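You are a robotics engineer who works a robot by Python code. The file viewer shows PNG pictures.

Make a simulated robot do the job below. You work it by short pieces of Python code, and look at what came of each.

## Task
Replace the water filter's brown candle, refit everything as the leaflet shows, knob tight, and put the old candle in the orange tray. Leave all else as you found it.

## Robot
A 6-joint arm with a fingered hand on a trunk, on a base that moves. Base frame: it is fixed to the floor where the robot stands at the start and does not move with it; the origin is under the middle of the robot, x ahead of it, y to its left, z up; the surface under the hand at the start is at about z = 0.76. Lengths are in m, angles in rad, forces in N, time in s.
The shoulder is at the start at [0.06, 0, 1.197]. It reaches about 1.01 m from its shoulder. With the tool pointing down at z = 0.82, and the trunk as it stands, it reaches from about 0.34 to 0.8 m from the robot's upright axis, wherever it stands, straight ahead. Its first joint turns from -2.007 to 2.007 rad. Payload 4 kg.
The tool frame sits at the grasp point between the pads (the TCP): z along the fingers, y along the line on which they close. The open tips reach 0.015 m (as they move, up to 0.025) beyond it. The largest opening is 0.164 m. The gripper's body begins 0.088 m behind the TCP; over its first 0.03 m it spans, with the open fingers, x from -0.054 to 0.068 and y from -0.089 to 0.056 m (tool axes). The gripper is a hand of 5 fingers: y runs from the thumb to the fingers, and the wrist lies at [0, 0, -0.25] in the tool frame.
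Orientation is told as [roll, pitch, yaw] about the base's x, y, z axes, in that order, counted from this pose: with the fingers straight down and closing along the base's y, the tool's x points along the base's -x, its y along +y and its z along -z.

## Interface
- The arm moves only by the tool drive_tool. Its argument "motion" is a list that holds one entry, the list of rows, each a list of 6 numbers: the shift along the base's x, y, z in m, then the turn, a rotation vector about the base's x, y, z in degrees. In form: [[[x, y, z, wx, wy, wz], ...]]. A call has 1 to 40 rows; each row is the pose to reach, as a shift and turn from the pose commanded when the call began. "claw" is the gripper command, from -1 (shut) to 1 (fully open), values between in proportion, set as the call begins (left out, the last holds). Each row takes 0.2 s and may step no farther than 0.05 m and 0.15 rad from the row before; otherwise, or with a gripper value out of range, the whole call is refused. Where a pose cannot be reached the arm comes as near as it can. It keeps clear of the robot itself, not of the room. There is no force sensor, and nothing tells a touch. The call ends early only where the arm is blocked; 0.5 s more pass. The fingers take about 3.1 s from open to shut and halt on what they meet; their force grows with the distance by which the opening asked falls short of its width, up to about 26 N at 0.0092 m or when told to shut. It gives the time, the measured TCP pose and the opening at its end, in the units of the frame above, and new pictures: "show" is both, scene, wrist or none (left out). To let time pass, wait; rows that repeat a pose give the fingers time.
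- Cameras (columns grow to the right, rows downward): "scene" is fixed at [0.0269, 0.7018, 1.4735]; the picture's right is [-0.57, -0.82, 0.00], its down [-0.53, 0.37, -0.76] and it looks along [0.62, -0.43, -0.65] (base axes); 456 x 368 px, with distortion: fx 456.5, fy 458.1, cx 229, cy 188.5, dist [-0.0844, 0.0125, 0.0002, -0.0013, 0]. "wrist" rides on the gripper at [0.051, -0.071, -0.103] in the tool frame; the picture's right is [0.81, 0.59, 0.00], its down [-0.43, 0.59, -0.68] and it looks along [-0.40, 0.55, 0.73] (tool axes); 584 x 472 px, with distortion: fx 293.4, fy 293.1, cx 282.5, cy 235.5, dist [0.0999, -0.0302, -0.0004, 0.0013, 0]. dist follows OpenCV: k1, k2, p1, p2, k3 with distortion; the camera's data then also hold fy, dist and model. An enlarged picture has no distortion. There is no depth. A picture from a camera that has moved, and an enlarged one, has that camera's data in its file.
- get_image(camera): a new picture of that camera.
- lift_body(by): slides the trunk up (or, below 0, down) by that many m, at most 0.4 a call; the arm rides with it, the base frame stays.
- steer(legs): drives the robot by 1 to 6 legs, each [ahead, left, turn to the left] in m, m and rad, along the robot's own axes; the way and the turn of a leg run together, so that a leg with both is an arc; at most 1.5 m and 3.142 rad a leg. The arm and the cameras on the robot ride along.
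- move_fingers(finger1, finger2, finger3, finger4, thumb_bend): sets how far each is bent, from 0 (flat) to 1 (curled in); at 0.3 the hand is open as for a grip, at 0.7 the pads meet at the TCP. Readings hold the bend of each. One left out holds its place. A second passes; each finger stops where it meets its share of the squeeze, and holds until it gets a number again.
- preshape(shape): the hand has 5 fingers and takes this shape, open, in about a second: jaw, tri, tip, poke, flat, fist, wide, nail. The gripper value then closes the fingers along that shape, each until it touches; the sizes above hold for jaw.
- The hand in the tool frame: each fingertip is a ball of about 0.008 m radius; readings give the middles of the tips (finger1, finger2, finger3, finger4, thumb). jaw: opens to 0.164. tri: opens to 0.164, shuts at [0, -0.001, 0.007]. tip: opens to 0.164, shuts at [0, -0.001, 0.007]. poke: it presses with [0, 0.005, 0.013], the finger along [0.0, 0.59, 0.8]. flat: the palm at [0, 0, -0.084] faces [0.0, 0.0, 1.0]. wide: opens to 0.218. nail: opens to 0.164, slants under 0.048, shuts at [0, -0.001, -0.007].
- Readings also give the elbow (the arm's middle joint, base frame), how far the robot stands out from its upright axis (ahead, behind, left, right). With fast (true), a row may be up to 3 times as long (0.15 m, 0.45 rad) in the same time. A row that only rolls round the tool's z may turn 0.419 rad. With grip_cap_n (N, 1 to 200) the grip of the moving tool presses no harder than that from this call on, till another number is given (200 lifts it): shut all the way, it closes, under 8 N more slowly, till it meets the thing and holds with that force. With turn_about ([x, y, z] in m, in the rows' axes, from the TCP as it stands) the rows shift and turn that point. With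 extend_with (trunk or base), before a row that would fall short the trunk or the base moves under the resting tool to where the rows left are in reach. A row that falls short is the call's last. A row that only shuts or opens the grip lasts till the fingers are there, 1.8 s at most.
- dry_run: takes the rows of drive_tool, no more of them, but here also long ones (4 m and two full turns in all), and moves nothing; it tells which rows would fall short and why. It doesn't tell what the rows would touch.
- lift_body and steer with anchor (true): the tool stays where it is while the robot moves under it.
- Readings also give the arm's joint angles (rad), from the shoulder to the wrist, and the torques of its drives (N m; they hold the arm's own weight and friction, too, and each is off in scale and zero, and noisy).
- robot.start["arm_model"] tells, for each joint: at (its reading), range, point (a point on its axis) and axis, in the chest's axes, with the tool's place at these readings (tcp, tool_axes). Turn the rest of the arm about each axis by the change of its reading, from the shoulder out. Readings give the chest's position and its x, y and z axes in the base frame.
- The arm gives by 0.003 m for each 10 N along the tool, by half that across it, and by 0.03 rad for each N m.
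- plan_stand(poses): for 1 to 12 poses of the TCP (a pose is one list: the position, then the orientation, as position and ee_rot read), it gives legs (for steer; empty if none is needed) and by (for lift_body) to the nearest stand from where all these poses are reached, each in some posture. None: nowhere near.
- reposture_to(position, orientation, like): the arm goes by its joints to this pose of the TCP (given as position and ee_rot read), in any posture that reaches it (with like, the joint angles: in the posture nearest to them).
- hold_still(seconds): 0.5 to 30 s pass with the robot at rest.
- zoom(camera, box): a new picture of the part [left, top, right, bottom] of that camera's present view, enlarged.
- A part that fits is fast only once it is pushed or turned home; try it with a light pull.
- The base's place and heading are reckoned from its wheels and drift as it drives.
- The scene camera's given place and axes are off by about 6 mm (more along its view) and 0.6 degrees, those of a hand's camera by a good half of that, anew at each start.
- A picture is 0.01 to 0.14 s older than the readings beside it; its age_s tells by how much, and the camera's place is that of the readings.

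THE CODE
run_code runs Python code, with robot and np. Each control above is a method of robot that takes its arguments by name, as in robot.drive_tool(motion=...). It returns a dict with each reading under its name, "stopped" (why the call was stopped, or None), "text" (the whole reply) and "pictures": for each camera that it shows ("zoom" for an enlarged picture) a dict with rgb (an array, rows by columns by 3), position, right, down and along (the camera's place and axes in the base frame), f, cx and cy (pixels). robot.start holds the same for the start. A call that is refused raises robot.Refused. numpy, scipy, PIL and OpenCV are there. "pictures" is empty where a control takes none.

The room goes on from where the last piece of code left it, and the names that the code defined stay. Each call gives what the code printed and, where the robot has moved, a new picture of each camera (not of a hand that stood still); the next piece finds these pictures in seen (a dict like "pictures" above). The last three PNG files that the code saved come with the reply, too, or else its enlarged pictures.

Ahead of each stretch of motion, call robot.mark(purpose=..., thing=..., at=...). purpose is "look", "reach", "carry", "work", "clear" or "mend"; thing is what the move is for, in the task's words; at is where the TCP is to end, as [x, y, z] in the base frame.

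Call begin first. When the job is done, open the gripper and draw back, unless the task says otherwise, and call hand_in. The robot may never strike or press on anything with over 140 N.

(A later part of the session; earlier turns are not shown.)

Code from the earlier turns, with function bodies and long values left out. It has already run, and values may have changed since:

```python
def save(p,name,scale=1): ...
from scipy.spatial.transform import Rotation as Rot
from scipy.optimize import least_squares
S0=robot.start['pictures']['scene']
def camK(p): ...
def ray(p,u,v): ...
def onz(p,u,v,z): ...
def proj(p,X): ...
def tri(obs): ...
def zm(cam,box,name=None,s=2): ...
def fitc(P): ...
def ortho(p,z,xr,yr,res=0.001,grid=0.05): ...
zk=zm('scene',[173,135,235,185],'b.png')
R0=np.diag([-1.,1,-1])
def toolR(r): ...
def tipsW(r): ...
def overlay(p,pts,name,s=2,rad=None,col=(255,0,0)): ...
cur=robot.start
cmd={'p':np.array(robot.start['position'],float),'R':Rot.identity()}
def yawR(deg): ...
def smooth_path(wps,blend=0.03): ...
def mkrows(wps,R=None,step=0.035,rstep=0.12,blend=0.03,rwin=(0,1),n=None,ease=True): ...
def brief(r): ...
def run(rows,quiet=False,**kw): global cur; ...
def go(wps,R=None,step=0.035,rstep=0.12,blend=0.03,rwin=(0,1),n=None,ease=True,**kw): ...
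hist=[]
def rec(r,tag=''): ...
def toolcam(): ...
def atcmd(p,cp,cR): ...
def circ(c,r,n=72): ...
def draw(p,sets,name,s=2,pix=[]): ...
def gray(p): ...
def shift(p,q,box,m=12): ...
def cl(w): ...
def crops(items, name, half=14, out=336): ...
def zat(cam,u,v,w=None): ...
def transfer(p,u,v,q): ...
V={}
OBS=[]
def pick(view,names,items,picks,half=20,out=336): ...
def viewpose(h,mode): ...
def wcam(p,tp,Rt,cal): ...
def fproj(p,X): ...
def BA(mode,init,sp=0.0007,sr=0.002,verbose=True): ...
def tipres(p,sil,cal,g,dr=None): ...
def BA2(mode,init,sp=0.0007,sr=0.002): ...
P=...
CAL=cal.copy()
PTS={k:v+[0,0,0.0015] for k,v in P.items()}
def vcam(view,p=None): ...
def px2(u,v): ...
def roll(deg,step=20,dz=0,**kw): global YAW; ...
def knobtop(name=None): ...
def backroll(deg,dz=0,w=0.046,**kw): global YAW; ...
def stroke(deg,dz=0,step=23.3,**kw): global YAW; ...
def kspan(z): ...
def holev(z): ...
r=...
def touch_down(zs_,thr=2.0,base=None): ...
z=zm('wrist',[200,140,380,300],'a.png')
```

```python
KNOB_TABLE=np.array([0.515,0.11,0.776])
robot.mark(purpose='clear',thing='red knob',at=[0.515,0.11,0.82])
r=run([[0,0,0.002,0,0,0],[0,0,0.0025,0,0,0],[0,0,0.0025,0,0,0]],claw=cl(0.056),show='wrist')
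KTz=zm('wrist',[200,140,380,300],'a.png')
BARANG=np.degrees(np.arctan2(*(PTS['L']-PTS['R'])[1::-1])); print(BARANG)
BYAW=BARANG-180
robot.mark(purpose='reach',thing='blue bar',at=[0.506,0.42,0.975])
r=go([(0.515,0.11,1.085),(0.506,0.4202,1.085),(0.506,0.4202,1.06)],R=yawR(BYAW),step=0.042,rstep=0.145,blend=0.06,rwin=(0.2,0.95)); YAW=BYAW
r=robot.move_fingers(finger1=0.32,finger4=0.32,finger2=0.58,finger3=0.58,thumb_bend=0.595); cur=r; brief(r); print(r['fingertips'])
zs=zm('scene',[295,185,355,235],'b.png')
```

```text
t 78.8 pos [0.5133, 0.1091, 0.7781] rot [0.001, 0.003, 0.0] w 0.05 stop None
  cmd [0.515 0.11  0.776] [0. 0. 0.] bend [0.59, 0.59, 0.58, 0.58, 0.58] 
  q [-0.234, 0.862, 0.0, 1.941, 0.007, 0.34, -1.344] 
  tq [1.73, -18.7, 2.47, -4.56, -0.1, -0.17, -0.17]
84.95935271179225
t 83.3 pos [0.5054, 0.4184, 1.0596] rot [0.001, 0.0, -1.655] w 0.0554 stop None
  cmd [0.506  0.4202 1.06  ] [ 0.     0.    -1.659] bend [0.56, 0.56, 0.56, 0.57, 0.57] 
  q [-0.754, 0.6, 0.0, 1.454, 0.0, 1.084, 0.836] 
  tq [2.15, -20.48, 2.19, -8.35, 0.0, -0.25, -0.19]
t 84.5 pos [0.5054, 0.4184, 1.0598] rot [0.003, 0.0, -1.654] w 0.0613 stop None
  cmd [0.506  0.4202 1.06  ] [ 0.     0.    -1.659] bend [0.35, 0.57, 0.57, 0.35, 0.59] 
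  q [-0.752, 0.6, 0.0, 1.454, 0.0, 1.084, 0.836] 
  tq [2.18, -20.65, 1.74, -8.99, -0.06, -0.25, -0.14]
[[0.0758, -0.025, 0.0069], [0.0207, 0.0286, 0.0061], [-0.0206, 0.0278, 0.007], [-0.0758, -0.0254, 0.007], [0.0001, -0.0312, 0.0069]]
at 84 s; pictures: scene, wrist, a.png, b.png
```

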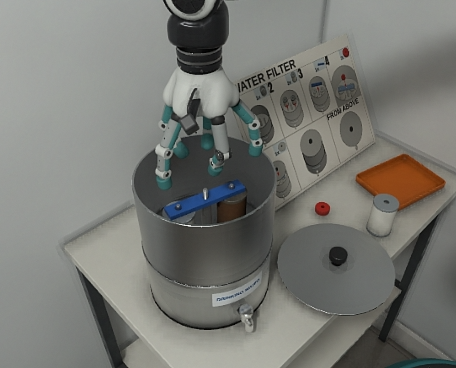

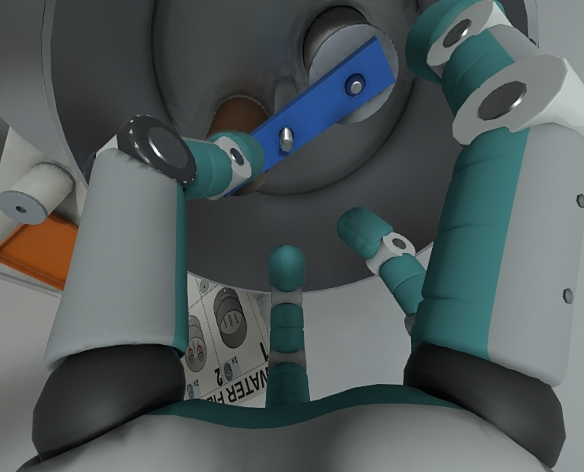

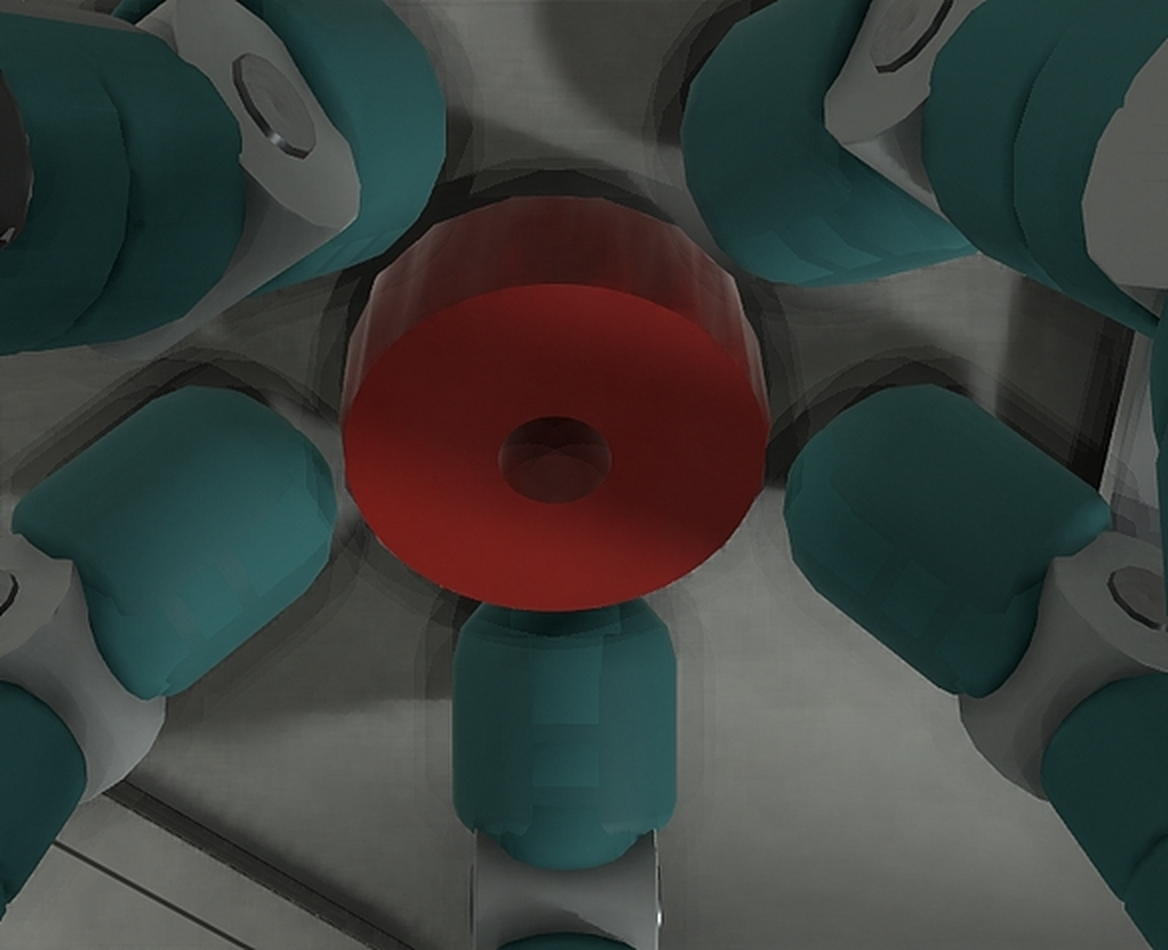

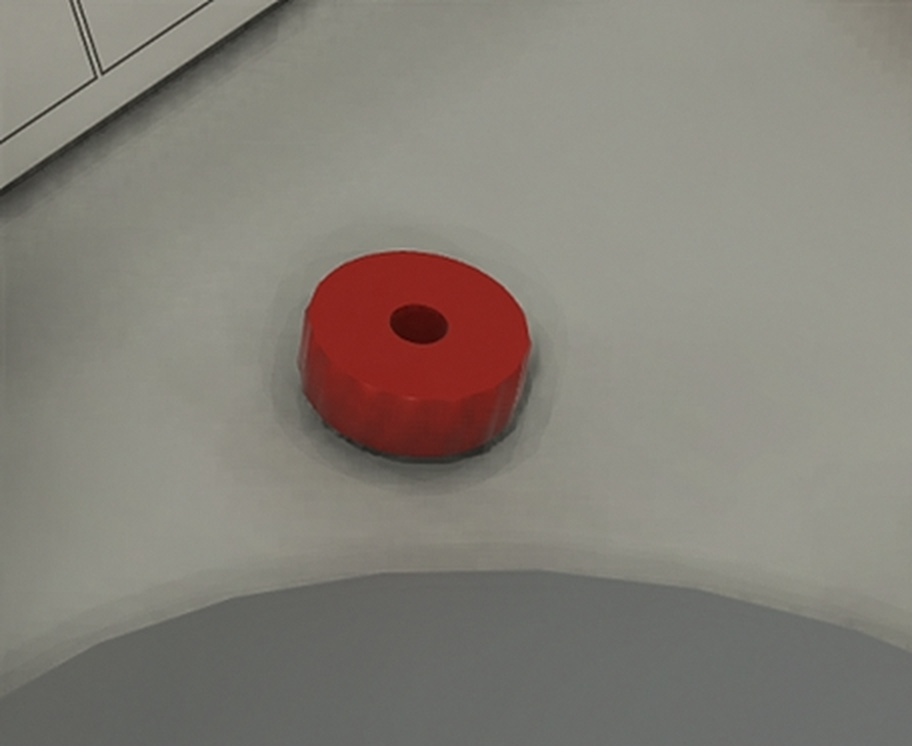

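```python
rec(cur,'overbar')
ZK=zs
ZLK=zm('scene',[315,235,365,275],'a.png')
ZT=zm('scene',[350,145,456,245],'b.png')
ZR=zm('scene',[125,125,285,235],'c.png')
```

```text
at 84 s; pictures: a.png, b.png, c.png
```

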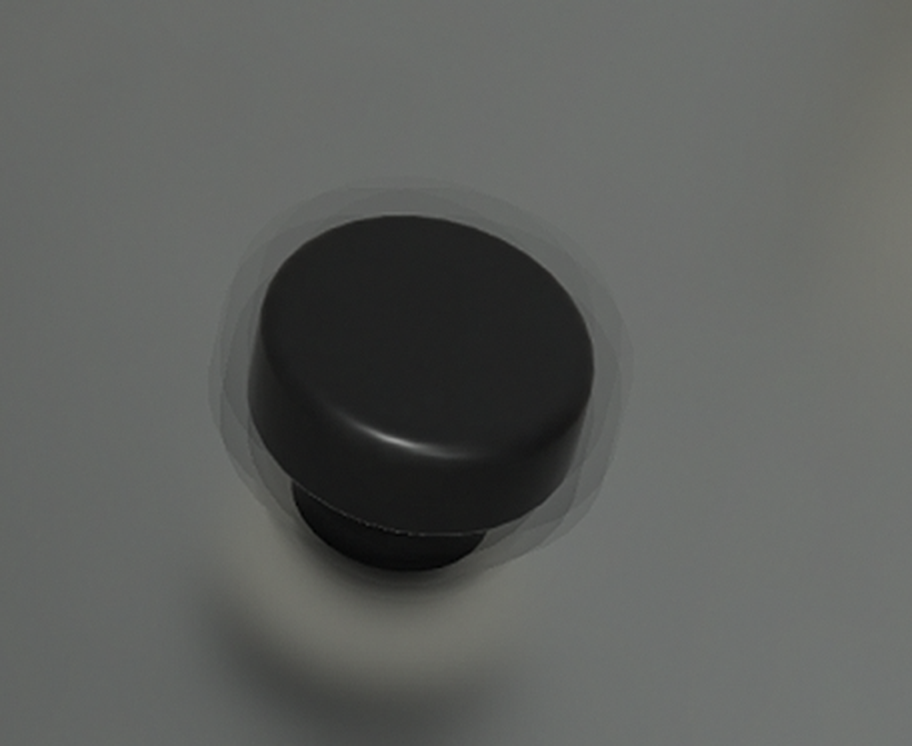

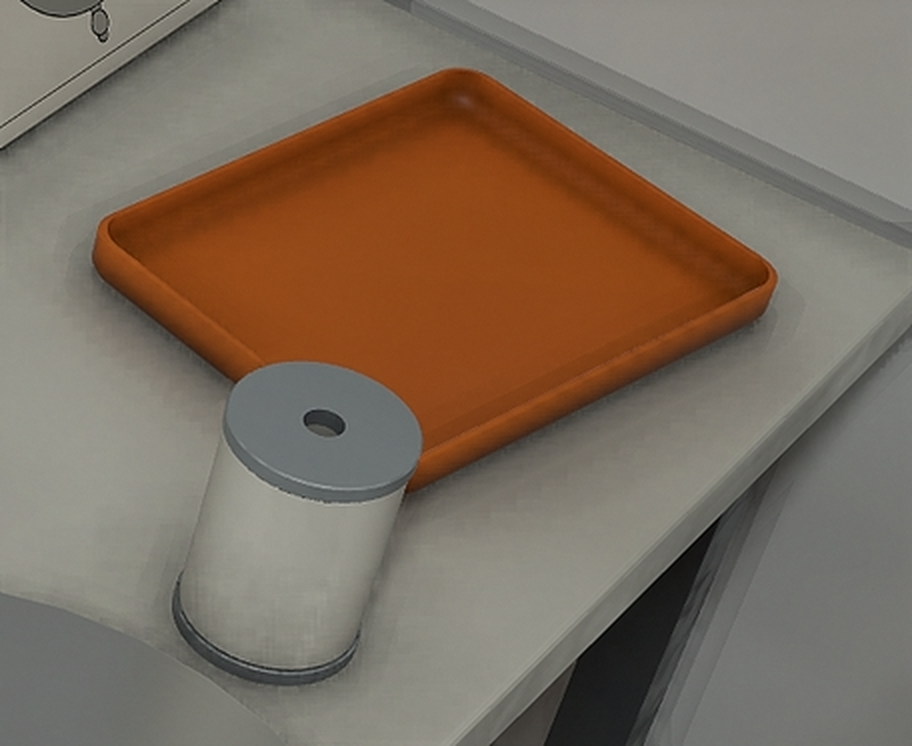

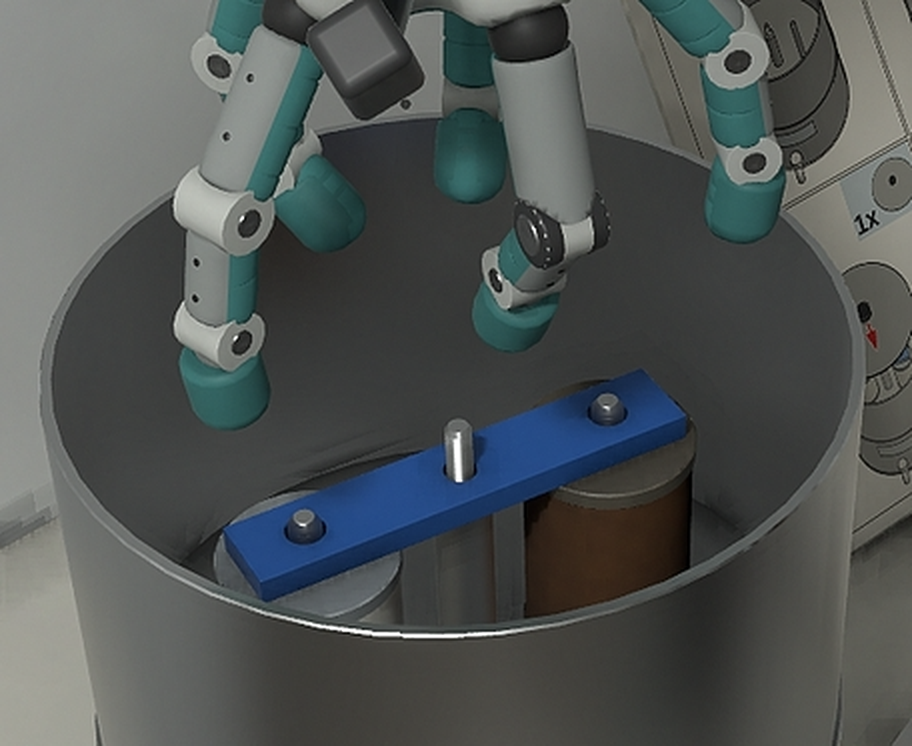

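```python
def scam(p,sc=None):
    sc=SC if sc is None else sc
    q=dict(p); A=Rot.from_rotvec(sc[:3]).as_matrix()@np.array([S0['right'],S0['down'],S0['along']])
    q['position']=np.array(S0['position'])+sc[3:]; q['right'],q['down'],q['along']=A; return q
kp=[(o[2],o[3],o[4],PTS[o[1]],0.0005) for o in OBS if o[0]=='scene']
kp+=[(zk,*px2(450,297),np.array([0.5055,0.420,1.0575]),0.0015),(ZLK,*px2(428,335),np.array([0.378,0.2,0.8035]),0.0015),(ZK,*px2(419,323.5),np.array([0.5148,0.110,0.7752]),0.001)]
def f(sc):
    res=[sc[:3]/0.01,sc[3:]/0.007]
    for p,u,v,X,s in kp:
        q=scam(p,sc); res.append((fproj(q,X)-[u,v])/p['f']*np.linalg.norm(X-q['position'])/s)
    return np.concatenate(res)
s=least_squares(f,np.zeros(6),x_scale=1e-3); SC=s.x; print(np.round(SC,4),np.round(s.fun,1))
T=scam(ZT)
cb=[(173,608),(185,643),(220,670),(275,685),(320,680),(350,660)]
ct=[(225,420),(238,383),(275,363),(320,363),(370,378),(408,405),(422,445),(405,474),(355,490),(300,484),(250,458)]
for z in [0.757,0.759,0.761]: print('base',z,fitc(np.array([onz(T,*px2(u,v),z) for u,v in cb])))
for z in [0.832,0.836,0.84]: print('top',z,fitc(np.array([onz(T,*px2(u,v),z) for u,v in ct])),onz(T,*px2(324,423),z))
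# tray rim mid-lines
edges=dict(far=[(130,207),(250,156),(420,80)],right=[(500,85),(620,163),(750,250)],near=[(745,298),(600,368),(440,447)],left=[(125,258),(180,303),(245,355)])
for z in [0.773,0.776]:
    print(z)
    for k,e in edges.items(): print('  ',k,[np.round(onz(T,*px2(u,v),z)[:2],4) for u,v in e])
print('bottom edges',[np.round(onz(T,*px2(u,v),0.759),4) for u,v in [(105,282),(170,333),(230,380),(420,488),(600,395),(755,322)]])
save(ortho(T,0.775,(0.36,0.6),(-0.26,0.08),res=0.0004,grid=0.02),'a.png')
Rr=scam(ZR)
draw(Rr,[circ((*PTS['C'][:2],1.024),0.111),circ((*PTS['C'][:2],1.024),0.114)],'b.png')
```

```text
[ 0.0059 -0.0008 -0.0059 -0.0041  0.007   0.0042] [ 0.6 -0.1 -0.6 -0.6  1.   0.6 -0.1 -0.7 -0.1 -0.  -0.1  0.3  0.   0.8
  1.5  1.  -0.5 -0.4]
base 0.757 (array([0.40384538, 0.04342327, 0.02663843]), np.float64(0.00044640384086782475))
base 0.759 (array([0.40278782, 0.0452698 , 0.02656451]), np.float64(0.000445165024826482))
base 0.761 (array([0.40173026, 0.04711633, 0.02649058]), np.float64(0.00044392620888228027))
top 0.832 (array([0.40652943, 0.03883399, 0.02729254]), np.float64(0.0006216626215971022)) [0.40682114 0.03799027 0.832     ]
top 0.836 (array([0.40415201, 0.04298444, 0.02712346]), np.float64(0.0006178114951014071)) [0.40444192 0.04214595 0.836     ]
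top 0.84 (array([0.40177458, 0.04713489, 0.02695439]), np.float64(0.0006139603686261368)) [0.40206269 0.04630162 0.84      ]
0.773
   far [array([ 0.5507, -0.0546]), array([ 0.5463, -0.1088]), array([ 0.5411, -0.191 ])]
   right [array([ 0.523 , -0.2114]), array([ 0.471 , -0.2084]), array([ 0.4171, -0.2042])]
   near [array([ 0.4031, -0.1818]), array([ 0.4087, -0.1148]), array([ 0.414 , -0.0439])]
   left [array([ 0.5332, -0.0331]), array([ 0.5071, -0.0305]), array([ 0.4777, -0.028 ])]
0.776
   far [array([ 0.5485, -0.0513]), array([ 0.544 , -0.1053]), array([ 0.5389, -0.1871])]
   right [array([ 0.5208, -0.2075]), array([ 0.469 , -0.2045]), array([ 0.4154, -0.2003])]
   near [array([ 0.4015, -0.178 ]), array([ 0.407 , -0.1113]), array([ 0.4123, -0.0407])]
   left [array([ 0.531, -0.03 ]), array([ 0.5051, -0.0274]), array([ 0.4758, -0.0249])]
bottom edges [array([ 0.5385, -0.0331,  0.759 ]), array([ 0.5083, -0.0311,  0.759 ]), array([ 0.4813, -0.0293,  0.759 ]), array([ 0.4132, -0.0387,  0.759 ]), array([ 0.4081, -0.1203,  0.759 ]), array([ 0.4013, -0.1916,  0.759 ])]
at 84 s; pictures: a.png, b.png
```

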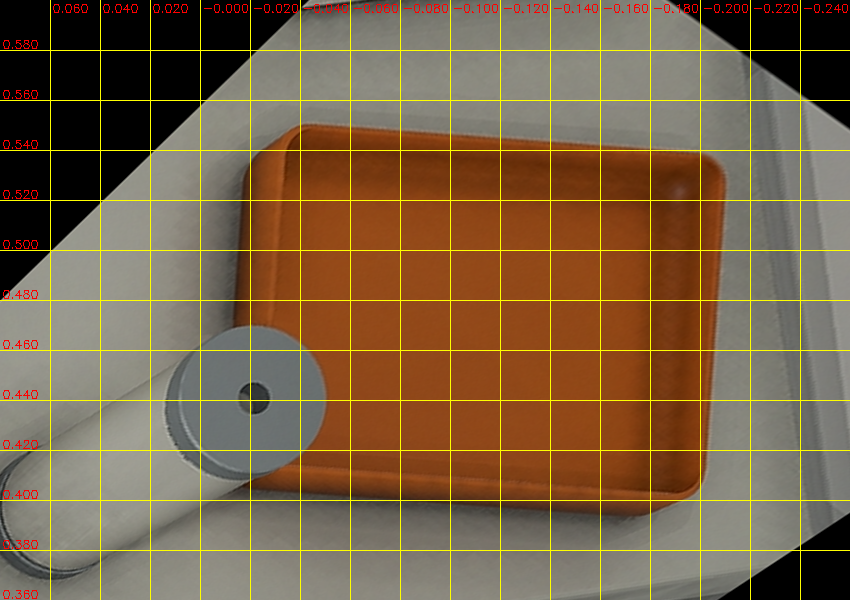

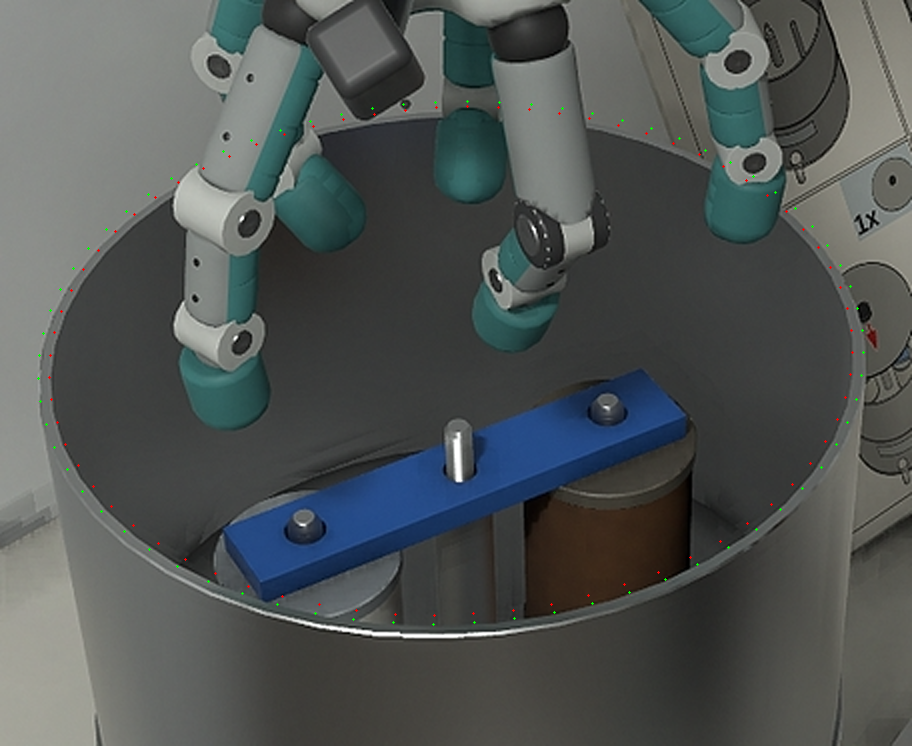

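```python
BAR_HOME=np.array([0.506,0.4202,0.974])
r=go([BAR_HOME],step=0.018,show='both'); rec(r,'atbar'); print(r['fingertips'])
BZ0=zm('wrist',[170,80,450,330],'a.png')
zs=zm('scene',[145,150,265,235],'b.png')
```

```text
t 86.2 pos [0.5044, 0.4195, 0.9762] rot [-0.001, -0.003, -1.662] w 0.0672 stop None
  cmd [0.506  0.4202 0.974 ] [ 0.     0.    -1.659] bend [0.32, 0.57, 0.57, 0.32, 0.59] 
  q [-0.756, 0.717, 0.0, 1.491, 0.0, 0.934, 0.846] 
  tq [2.25, -21.1, 2.2, -8.32, -0.02, -0.27, -0.08]
[[0.0824, -0.0251, 0.0063], [0.0207, 0.0286, 0.0061], [-0.0206, 0.0278, 0.007], [-0.0818, -0.0261, 0.0076], [0.0001, -0.0312, 0.0069]]
at 86 s; pictures: scene, wrist, a.png, b.png
```

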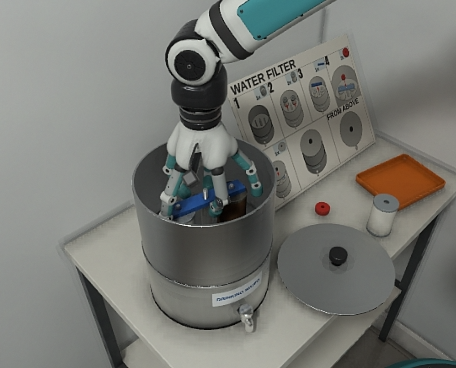

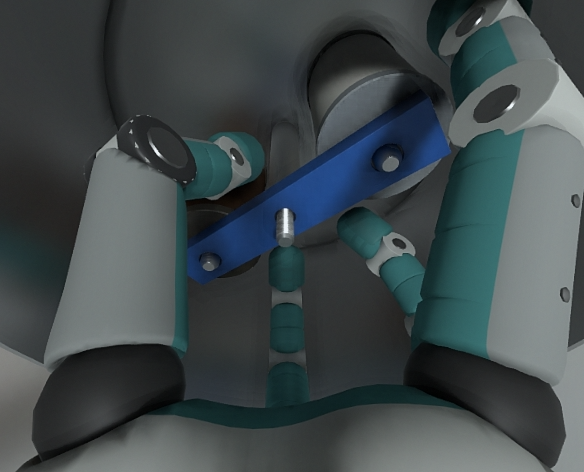

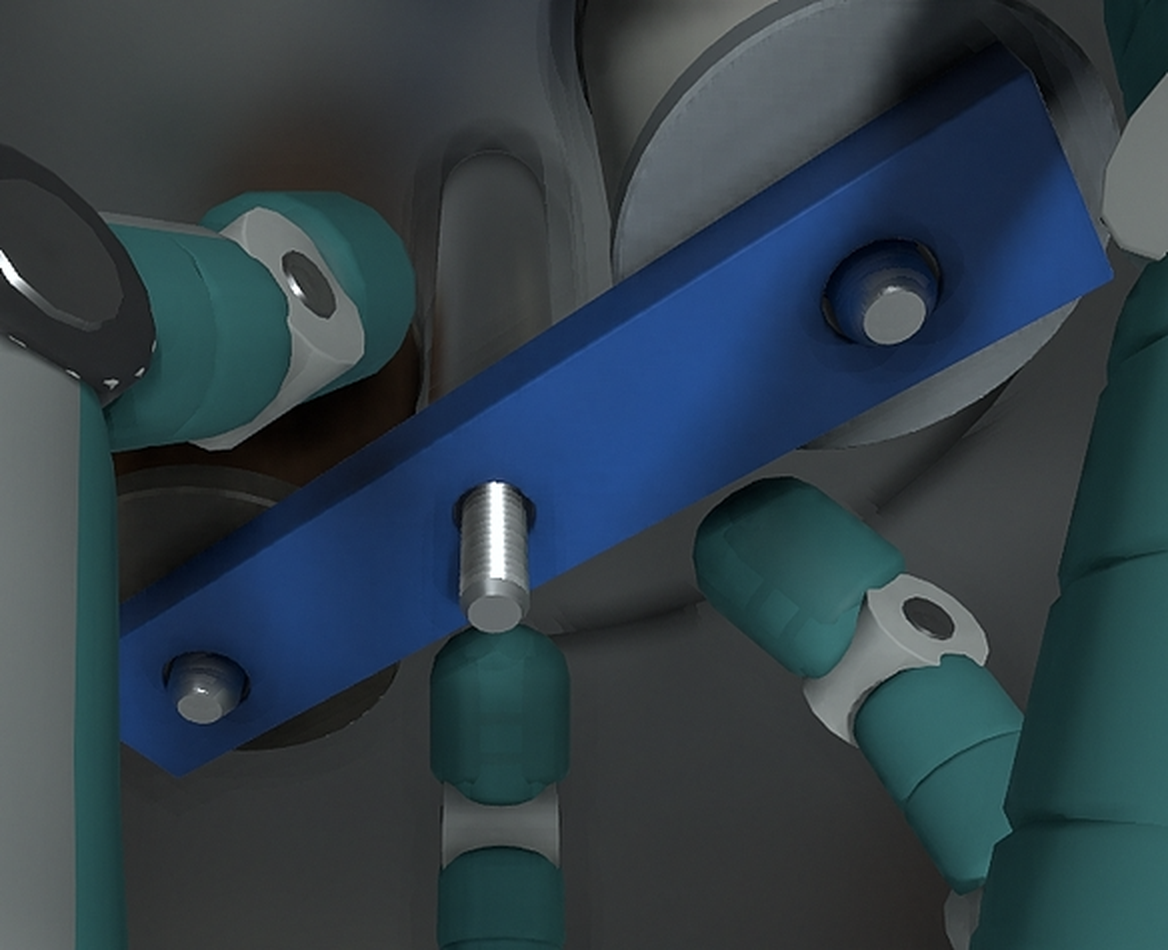

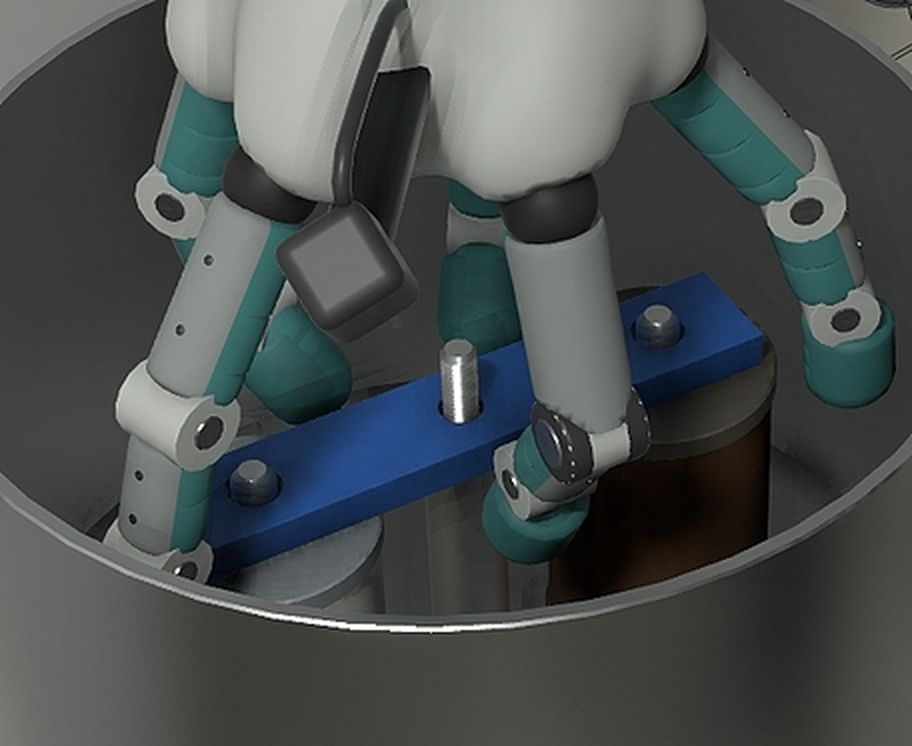

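```python
V['b0']=dict(full=cur['pictures']['wrist'],h=hist[-1])
for n,uv in dict(L=(893,316),C=(494.5,613.5),R=(200,704)).items(): OBS.append(('b0',n,BZ0,*px2(*uv)))
cal2,P2,D2,G2=BA2('cmd',P,sp=0.001)
print({k:np.round(v,4) for k,v in D2.items()})
def totool(p,cal=None):
    cal=CAL if cal is None else cal
    return wcam(p,np.zeros(3),np.eye(3),cal)
CAL=cal2.copy(); dzc=-(G2[1]-G2[4]*np.cos(G2[2])-(G2[3]-G2[4])*np.sin(G2[2])-0.0062); CAL[5]+=dzc; print('dz',dzc)
PTS={k:v+[0,0,-dzc] for k,v in P2.items()}; DV=D2; print(PTS)
Bc=vcam('b0',BZ0); Bt=totool(BZ0)
for z in [0.970,0.9715,0.973]:
    Q=[onz(Bc,*px2(*uv),z) for uv in [(1030,73),(1113,277),(180,778),(882,294),(494,512),(207,682)]]; print(z,[np.round(q[:2],4) for q in Q])
for z in [0.963,0.9645,0.966]: print(z,np.round(onz(Bc,*px2(1003,40),z),4))
print('stud in tool',np.round((PTS['C']-hist[-1]['cp']-DV['b0'][:3])@(Rot.from_rotvec(DV['b0'][3:]).as_matrix()@cmd['R'].as_matrix()@R0),4))
```

```text
cmd cost 104.9 n 53 cal [ 0.0043  0.0088 -0.004  -0.0009  0.0014 -0.    ] sd [0.0042 0.0024 0.0017 0.0008 0.0011 0.0035]
  g [0.0322 0.0152 0.6067 0.0099 0.0074] [-0.0007  0.0004  0.0002 -0.0001  0.0001]
  lowest z 0.017992844961904488 innermost r 0.02698833219905466 at z 0.007744915325377769  axis z at r=.0354 0.010671315648221293
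   L [0.5104 0.4697 0.9749]
   C [0.5062 0.4201 0.9871]
   R [0.5017 0.3703 0.9746]
{'b0': array([-0.0008,  0.0012,  0.0005, -0.0013, -0.0003, -0.0019]), 'k1': array([-0.    , -0.0012, -0.0004,  0.0002,  0.0008,  0.0016]), 'k2': array([ 0.0011,  0.0003, -0.0006,  0.0007, -0.0002,  0.0008]), 'k3': array([-0.0002, -0.0003,  0.0005, -0.0001, -0.0005, -0.0005])}
dz -0.001544915325377769
{'L': array([0.51042667, 0.46969974, 0.97642387]), 'C': array([0.50615768, 0.42006811, 0.98869456]), 'R': array([0.5017234 , 0.37031113, 0.97616663])}
0.97 [array([0.5004, 0.4906]), array([0.5258, 0.4885]), array([0.5143, 0.3479]), array([0.5117, 0.4696]), array([0.5067, 0.4195]), array([0.5031, 0.3685])]
0.9715 [array([0.4996, 0.4905]), array([0.5246, 0.4884]), array([0.5133, 0.3497]), array([0.5107, 0.4697]), array([0.5058, 0.4203]), array([0.5022, 0.37  ])]
0.973 [array([0.4988, 0.4903]), array([0.5234, 0.4882]), array([0.5123, 0.3515]), array([0.5097, 0.4698]), array([0.5049, 0.4211]), array([0.5013, 0.3715])]
0.963 [0.4997 0.4908 0.963 ]
0.9645 [0.4989 0.4907 0.9645]
0.966 [0.4981 0.4905 0.966 ]
stud in tool [-0.0012  0.0011 -0.0142]
at 86 s; pictures: none, as the robot has not moved
```

```python
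r=robot.move_fingers(finger2=0.65,finger3=0.65,thumb_bend=0.675); cur=r; brief(r); print(r['fingertips'])
BZ1=zm('wrist',[170,80,450,330],'a.png')
zs=zm('scene',[145,150,265,235],'b.png')
```

```text
t 87.5 pos [0.5045, 0.4205, 0.9775] rot [0.001, -0.003, -1.662] w 0.0675 stop None
  cmd [0.506  0.4202 0.974 ] [ 0.     0.    -1.659] bend [0.32, 0.61, 0.61, 0.32, 0.67] 
  q [-0.756, 0.716, 0.0, 1.492, 0.0, 0.932, 0.848] 
  tq [2.3, -20.08, 2.3, -8.25, -0.47, -0.56, -0.2]
[[0.0824, -0.0251, 0.0063], [0.0129, 0.0195, 0.0089], [-0.0139, 0.0208, 0.0091], [-0.0818, -0.0261, 0.0076], [-0.0001, -0.0171, 0.0079]]
at 87 s; pictures: scene, wrist, a.png, b.png
```

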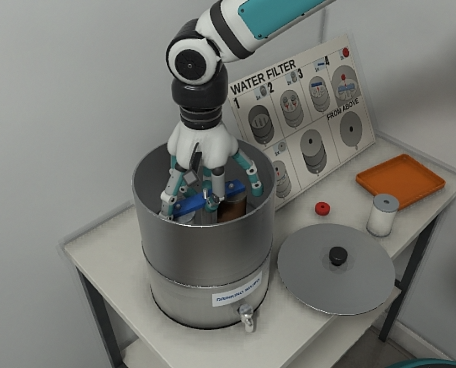

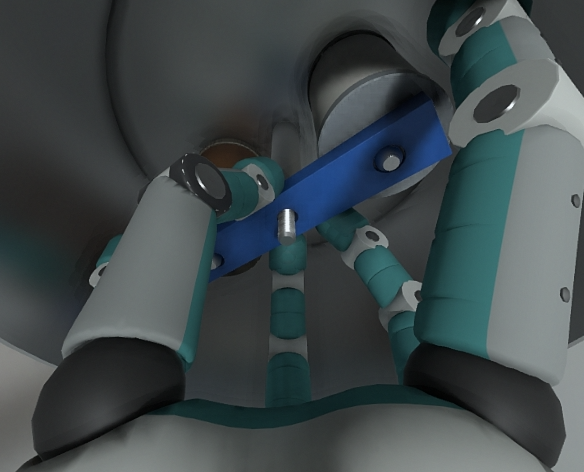

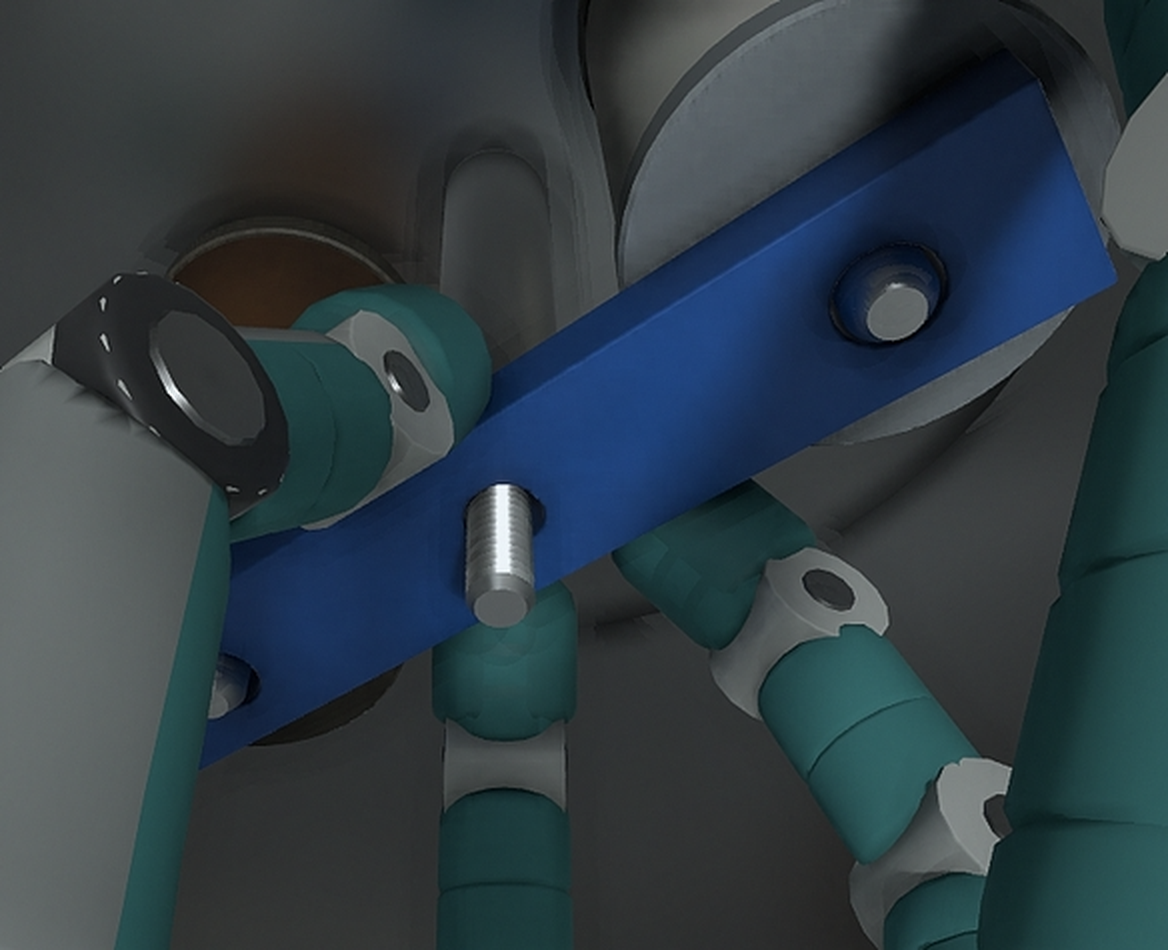

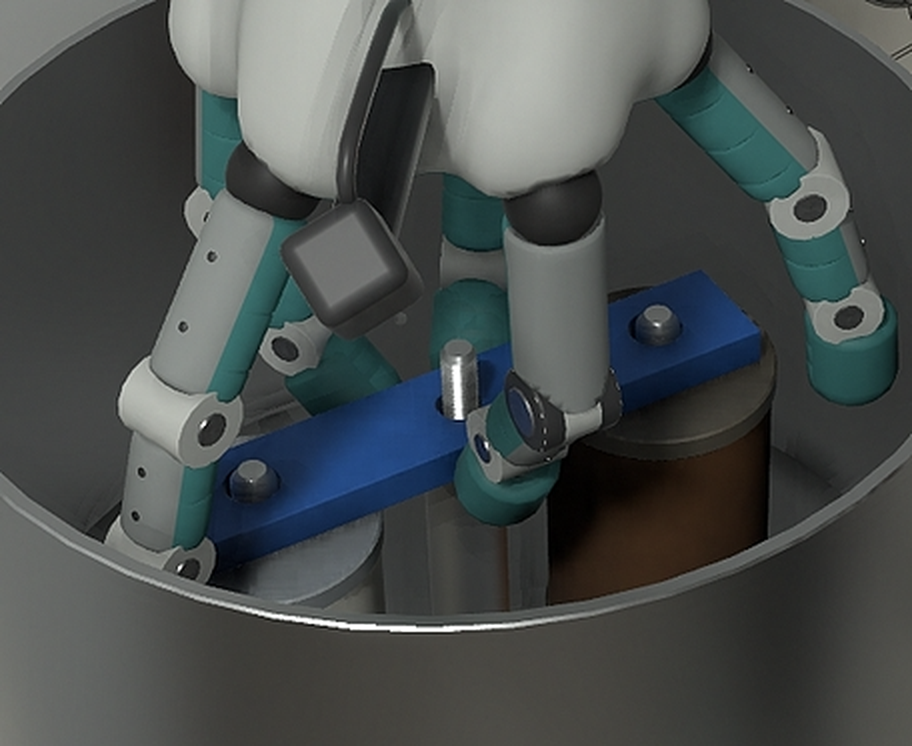

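```python
robot.mark(purpose='carry',thing='blue bar',at=[0.451,-0.064,0.785])
r=run([[0,0,d,0,0,0] for d in (0.002,0.006,0.011,0.017,0.024,0.031,0.038)],show='both'); rec(r,'barup'); print(r['fingertips'])
BZ2=zm('wrist',[170,80,450,330],'a.png')
zs=zm('scene',[145,140,265,225],'b.png')
```

```text
t 89.3 pos [0.505, 0.4201, 1.014] rot [0.001, -0.003, -1.662] w 0.0679 stop None
  cmd [0.506  0.4202 1.012 ] [ 0.     0.    -1.659] bend [0.32, 0.61, 0.6, 0.32, 0.66] 
  q [-0.754, 0.661, 0.0, 1.48, 0.0, 0.998, 0.846] 
  tq [1.78, -21.19, 2.13, -8.2, -0.03, -0.05, -0.36]
[[0.0824, -0.0251, 0.0063], [0.0127, 0.0201, 0.0105], [-0.0135, 0.0222, 0.0094], [-0.0818, -0.0261, 0.0076], [-0.0001, -0.0154, 0.0061]]
at 89 s; pictures: scene, wrist, a.png, b.png
```

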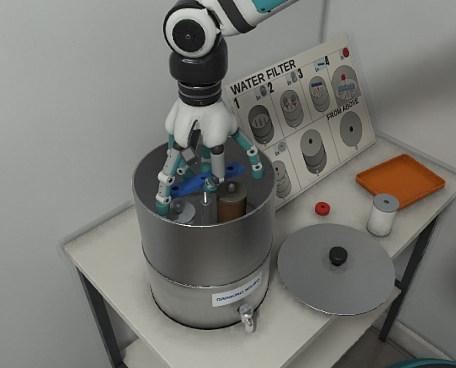

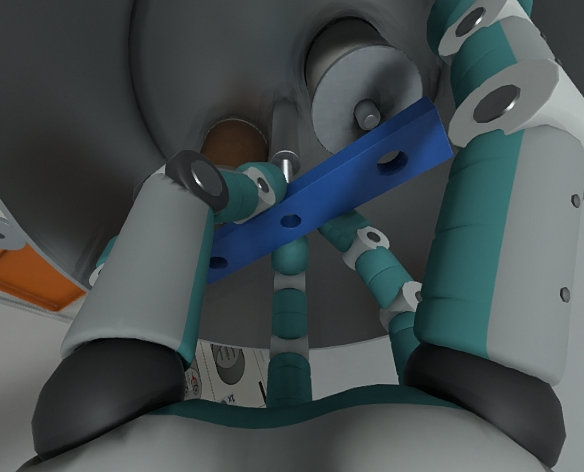

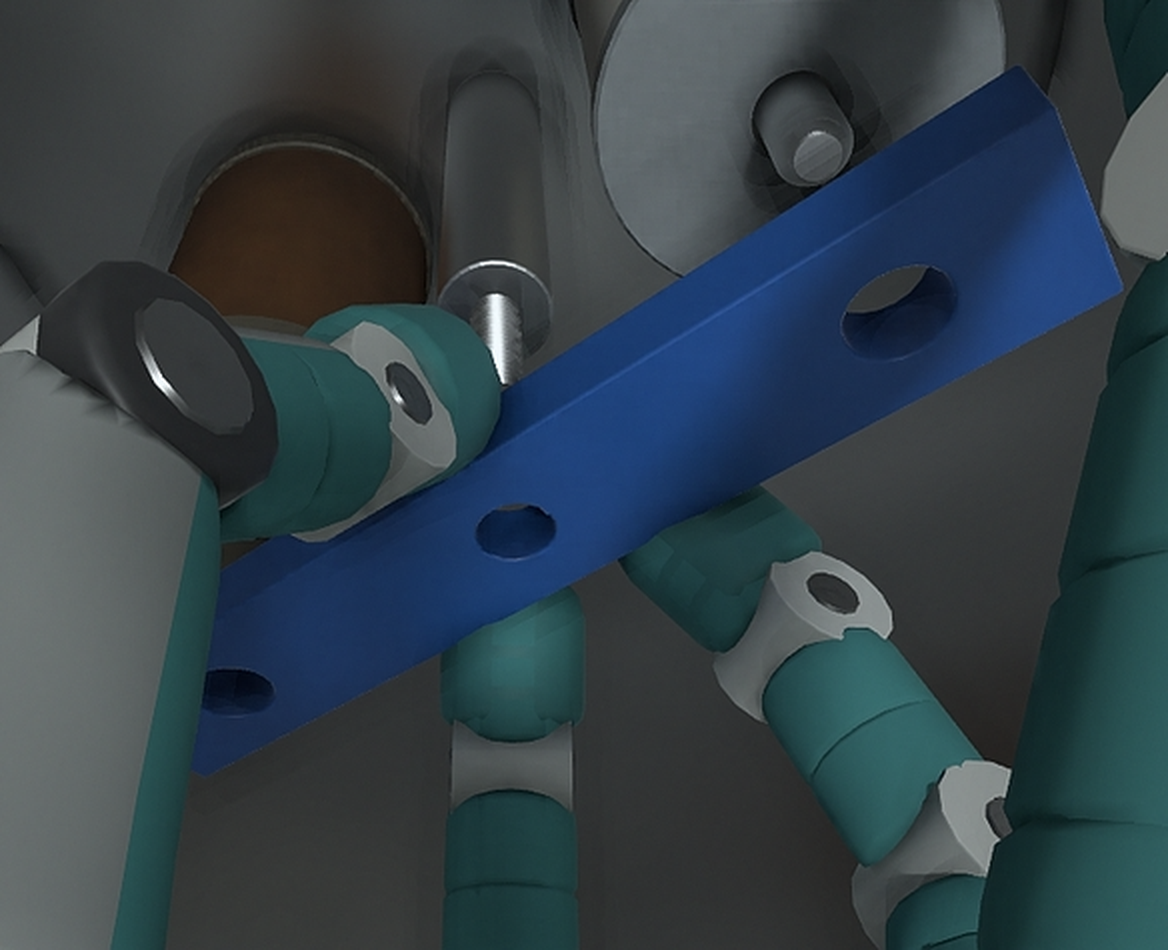

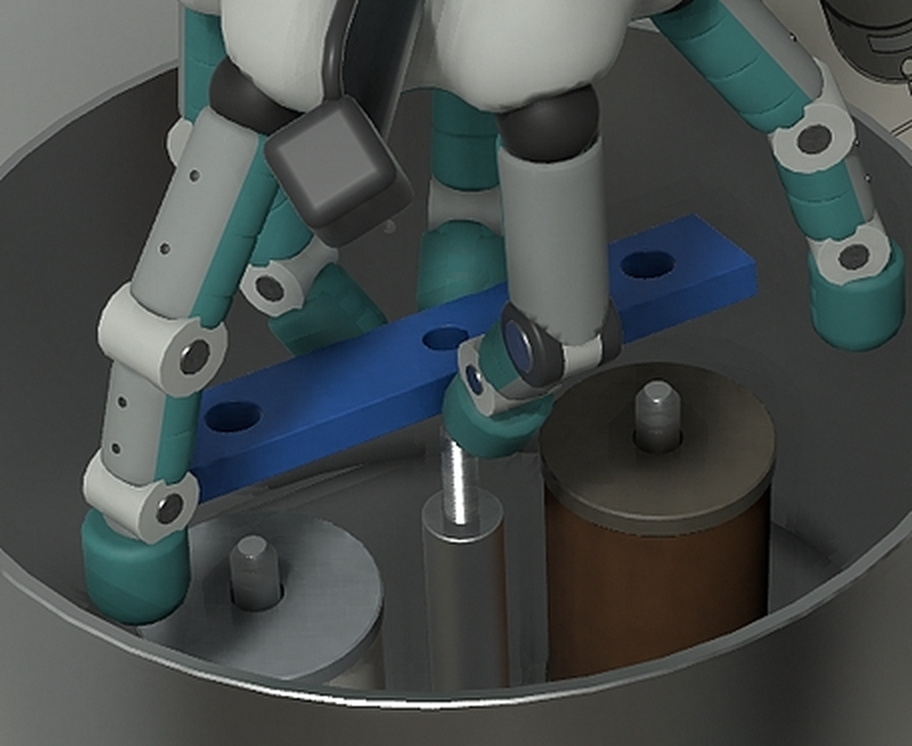

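```python
BW,BLn,BT=0.0125,0.0697,0.0078
# bar frame ~ tool axes: x toward finger1 (post L), y toward fingers 2,3, z down; origin top-centre hole
BM=dict(c1=(BLn,-BW,0),c2=(BLn,BW,0),c3=(-BLn,BW,0),c4=(-BLn,-BW,0),b1=(BLn,-BW,BT),L=(0.05,0,0),C=(0,0,0),R=(-0.05,0,0))
def barpose(z,picks,verbose=True):
    q=totool(z)
    def f(x):
        R=Rot.from_rotvec(x[3:]).as_matrix()
        return np.concatenate([fproj(q,x[:3]+R@np.array(BM[k]))-px2(*uv) for k,uv in picks.items()])
    s=least_squares(f,[0,0,0.003,0,0,0],x_scale=1e-3)
    if verbose: print('bar in tool',np.round(s.x[:3],4),'deg',np.round(np.degrees(s.x[3:]),2),'res',np.round(np.abs(s.fun).max(),2))
    return s.x
B0=barpose(BZ0,dict(c1=(1030,73),c2=(1113,277),c3=(180,778),b1=(1003,40),L=(882,294),C=(494,512),R=(207,682)))
B2=barpose(BZ2,dict(c1=(1056,110),c2=(1122,288),c3=(205,776),b1=(1020,67),L=(899,312),C=(516,531),R=(237,692)))
```

```text
bar in tool [-0.0013  0.0011  0.0028] deg [ 0.4   0.36 -0.6 ] res 1.91
bar in tool [-0.0008  0.0052  0.0034] deg [ 8.53  0.57 -1.1 ] res 1.2
at 89 s; pictures: none, as the robot has not moved
```

```python
def pose_for(objp,objR,x,local=np.zeros(3)):
    # objR: world matrix of object frame; x: object in tool; returns tcp, cmdR so that object point local lies at objp
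    Rto=Rot.from_rotvec(x[3:]).as_matrix(); Rt=objR@Rto.T
    return np.array(objp)-Rt@(x[:3]+Rto@local),Rot.from_matrix(Rt@R0)
TC=np.array([0.4157,-0.0227]); a=np.radians(-49.5); BARXY=TC+0.0525*np.array([np.cos(a),np.sin(a)])
BR_tray=yawR(-139.5).as_matrix()@R0
p,R=pose_for([*BARXY,0.773+0.014],BR_tray,B2,np.array([0,0,BT])); print(p,R.as_euler('xyz',degrees=True))
robot.mark(purpose='carry',thing='blue bar',at=list(p-[0,0,0.014]))
r=go([(0.506,0.4202,1.085),(p[0]+0.01,p[1]+0.12,1.085),(p[0],p[1],0.95),p],R=R,step=0.04,blend=0.07,rwin=(0.12,0.8),show='both'); rec(r,'bartray0'); print(r['fingertips'])
BZ3=zm('wrist',[170,80,450,330],'a.png')
zs=zm('scene',[330,130,456,240],'b.png')
```

```text
[ 0.44684017 -0.05776787  0.79743176] [   8.53863472   -0.48392819 -140.63336331]
t 94.4 pos [0.4451, -0.0585, 0.7985] rot [0.15, -0.013, -2.452] w 0.0679 stop None
  cmd [ 0.4468 -0.0578  0.7974] [ 0.149 -0.008 -2.455] bend [0.32, 0.61, 0.6, 0.32, 0.66] 
  q [0.08, 0.71, 0.0, 2.269, -1.054, 0.131, 1.847] 
  tq [1.91, -15.65, 1.52, -3.23, -0.16, -0.23, -0.19]
[[0.0824, -0.0251, 0.0063], [0.0127, 0.0201, 0.0105], [-0.0135, 0.0222, 0.0094], [-0.0818, -0.0261, 0.0076], [0.0003, -0.0141, 0.0052]]
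at 94 s; pictures: scene, wrist, a.png, b.png
```

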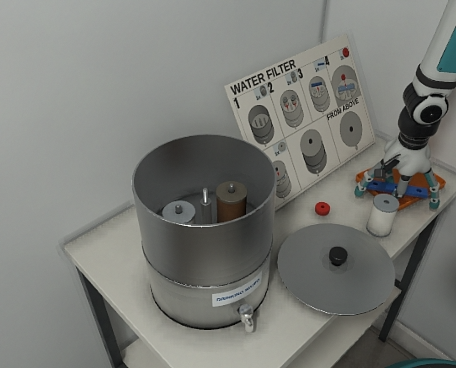

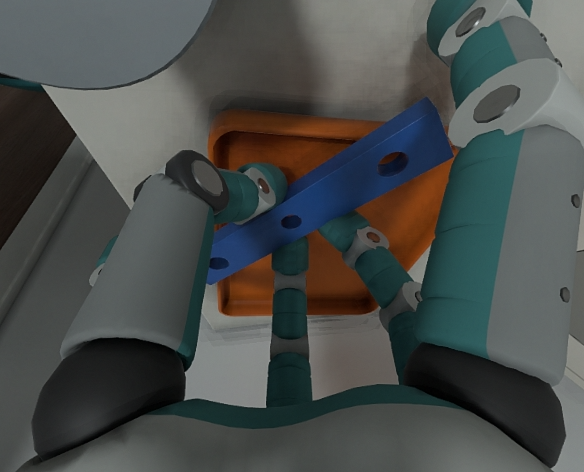

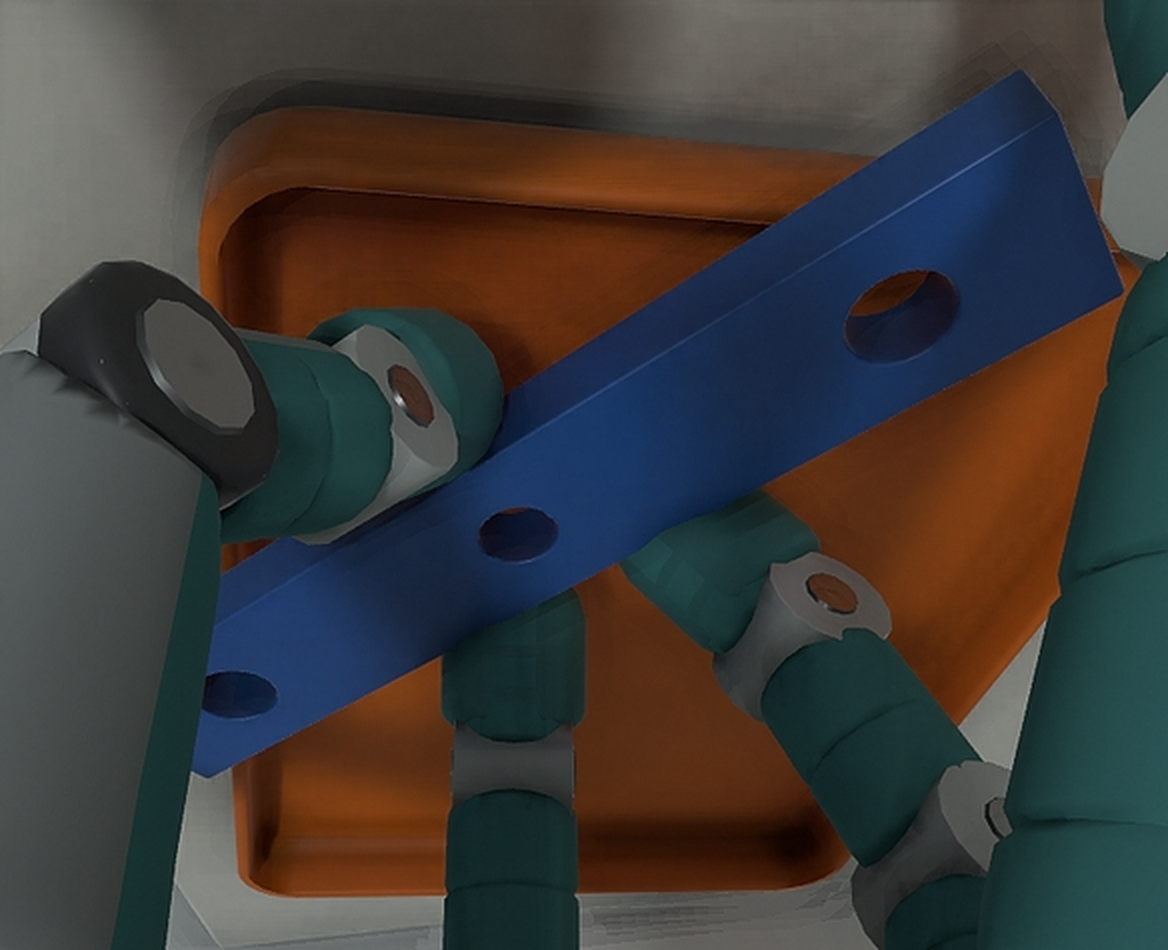

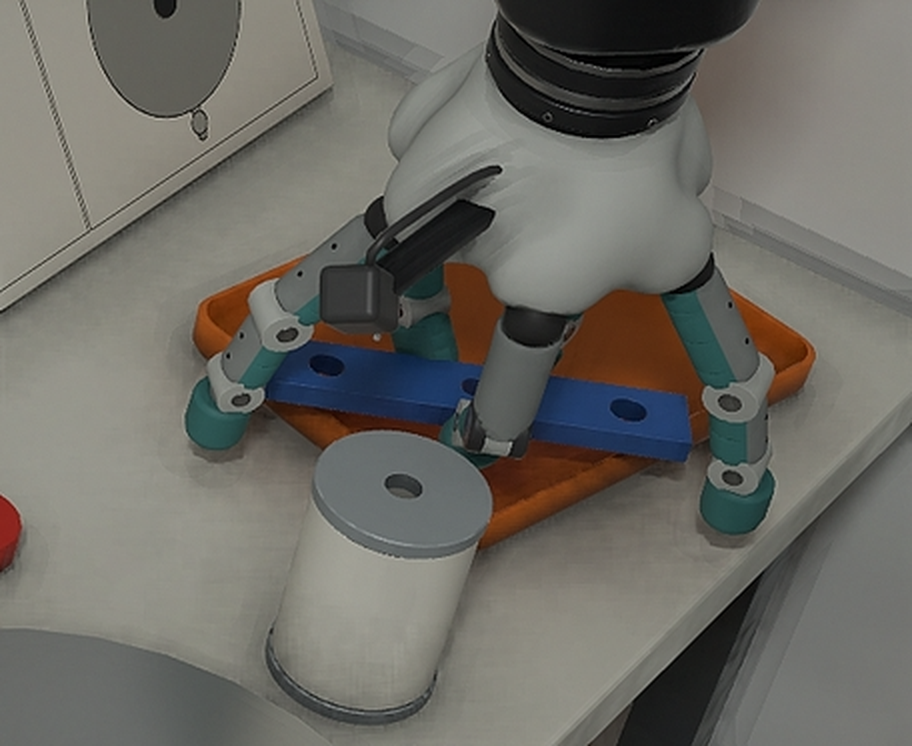

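```python
B3=barpose(BZ3,dict(c1=(1057,113),c2=(1123,293),c3=(209,778),b1=(1021,70),L=(902,316),C=(518,534),R=(240,695)))
def nowcam(p): return wcam(p,cmd['p'],cmd['R'].as_matrix()@R0,CAL)
def line(a,b,n=30): return np.linspace(a,b,n)
ex=np.array([np.cos(np.radians(-4.5)),np.sin(np.radians(-4.5)),0]); ey=np.array([-ex[1],ex[0],0]); T0=np.r_[TC,0.773]
Rt=cmd['R'].as_matrix()@R0; Rb=Rt@Rot.from_rotvec(B3[3:]).as_matrix(); pb=cmd['p']+Rt@B3[:3]
cs=[pb+Rb@np.array([sx*BLn,sy*BW,BT]) for sx,sy in [(1,-1),(1,1),(-1,1),(-1,-1)]]; print(np.round(cs,4))
fp=np.vstack([line(cs[i],cs[(i+1)%4]) for i in range(4)]); fp[:,2]=0.773
rimpts=np.vstack([line(T0,T0+0.135*ex),line(T0,T0-0.177*ey),line(T0-0.177*ey,T0-0.177*ey+0.135*ex),line(T0+0.135*ex,T0-0.177*ey+0.135*ex)])
draw(nowcam(BZ3),[fp,rimpts],'a.png'); draw(scam(zs),[fp,rimpts],'b.png')
```

```text
bar in tool [-0.0008  0.0057  0.0034] deg [ 8.    0.66 -1.25] res 1.28
[[ 0.4949 -0.0082  0.7871]
 [ 0.5112 -0.0271  0.7874]
 [ 0.4054 -0.118   0.7872]
 [ 0.3891 -0.099   0.7869]]
at 94 s; pictures: a.png, b.png
```

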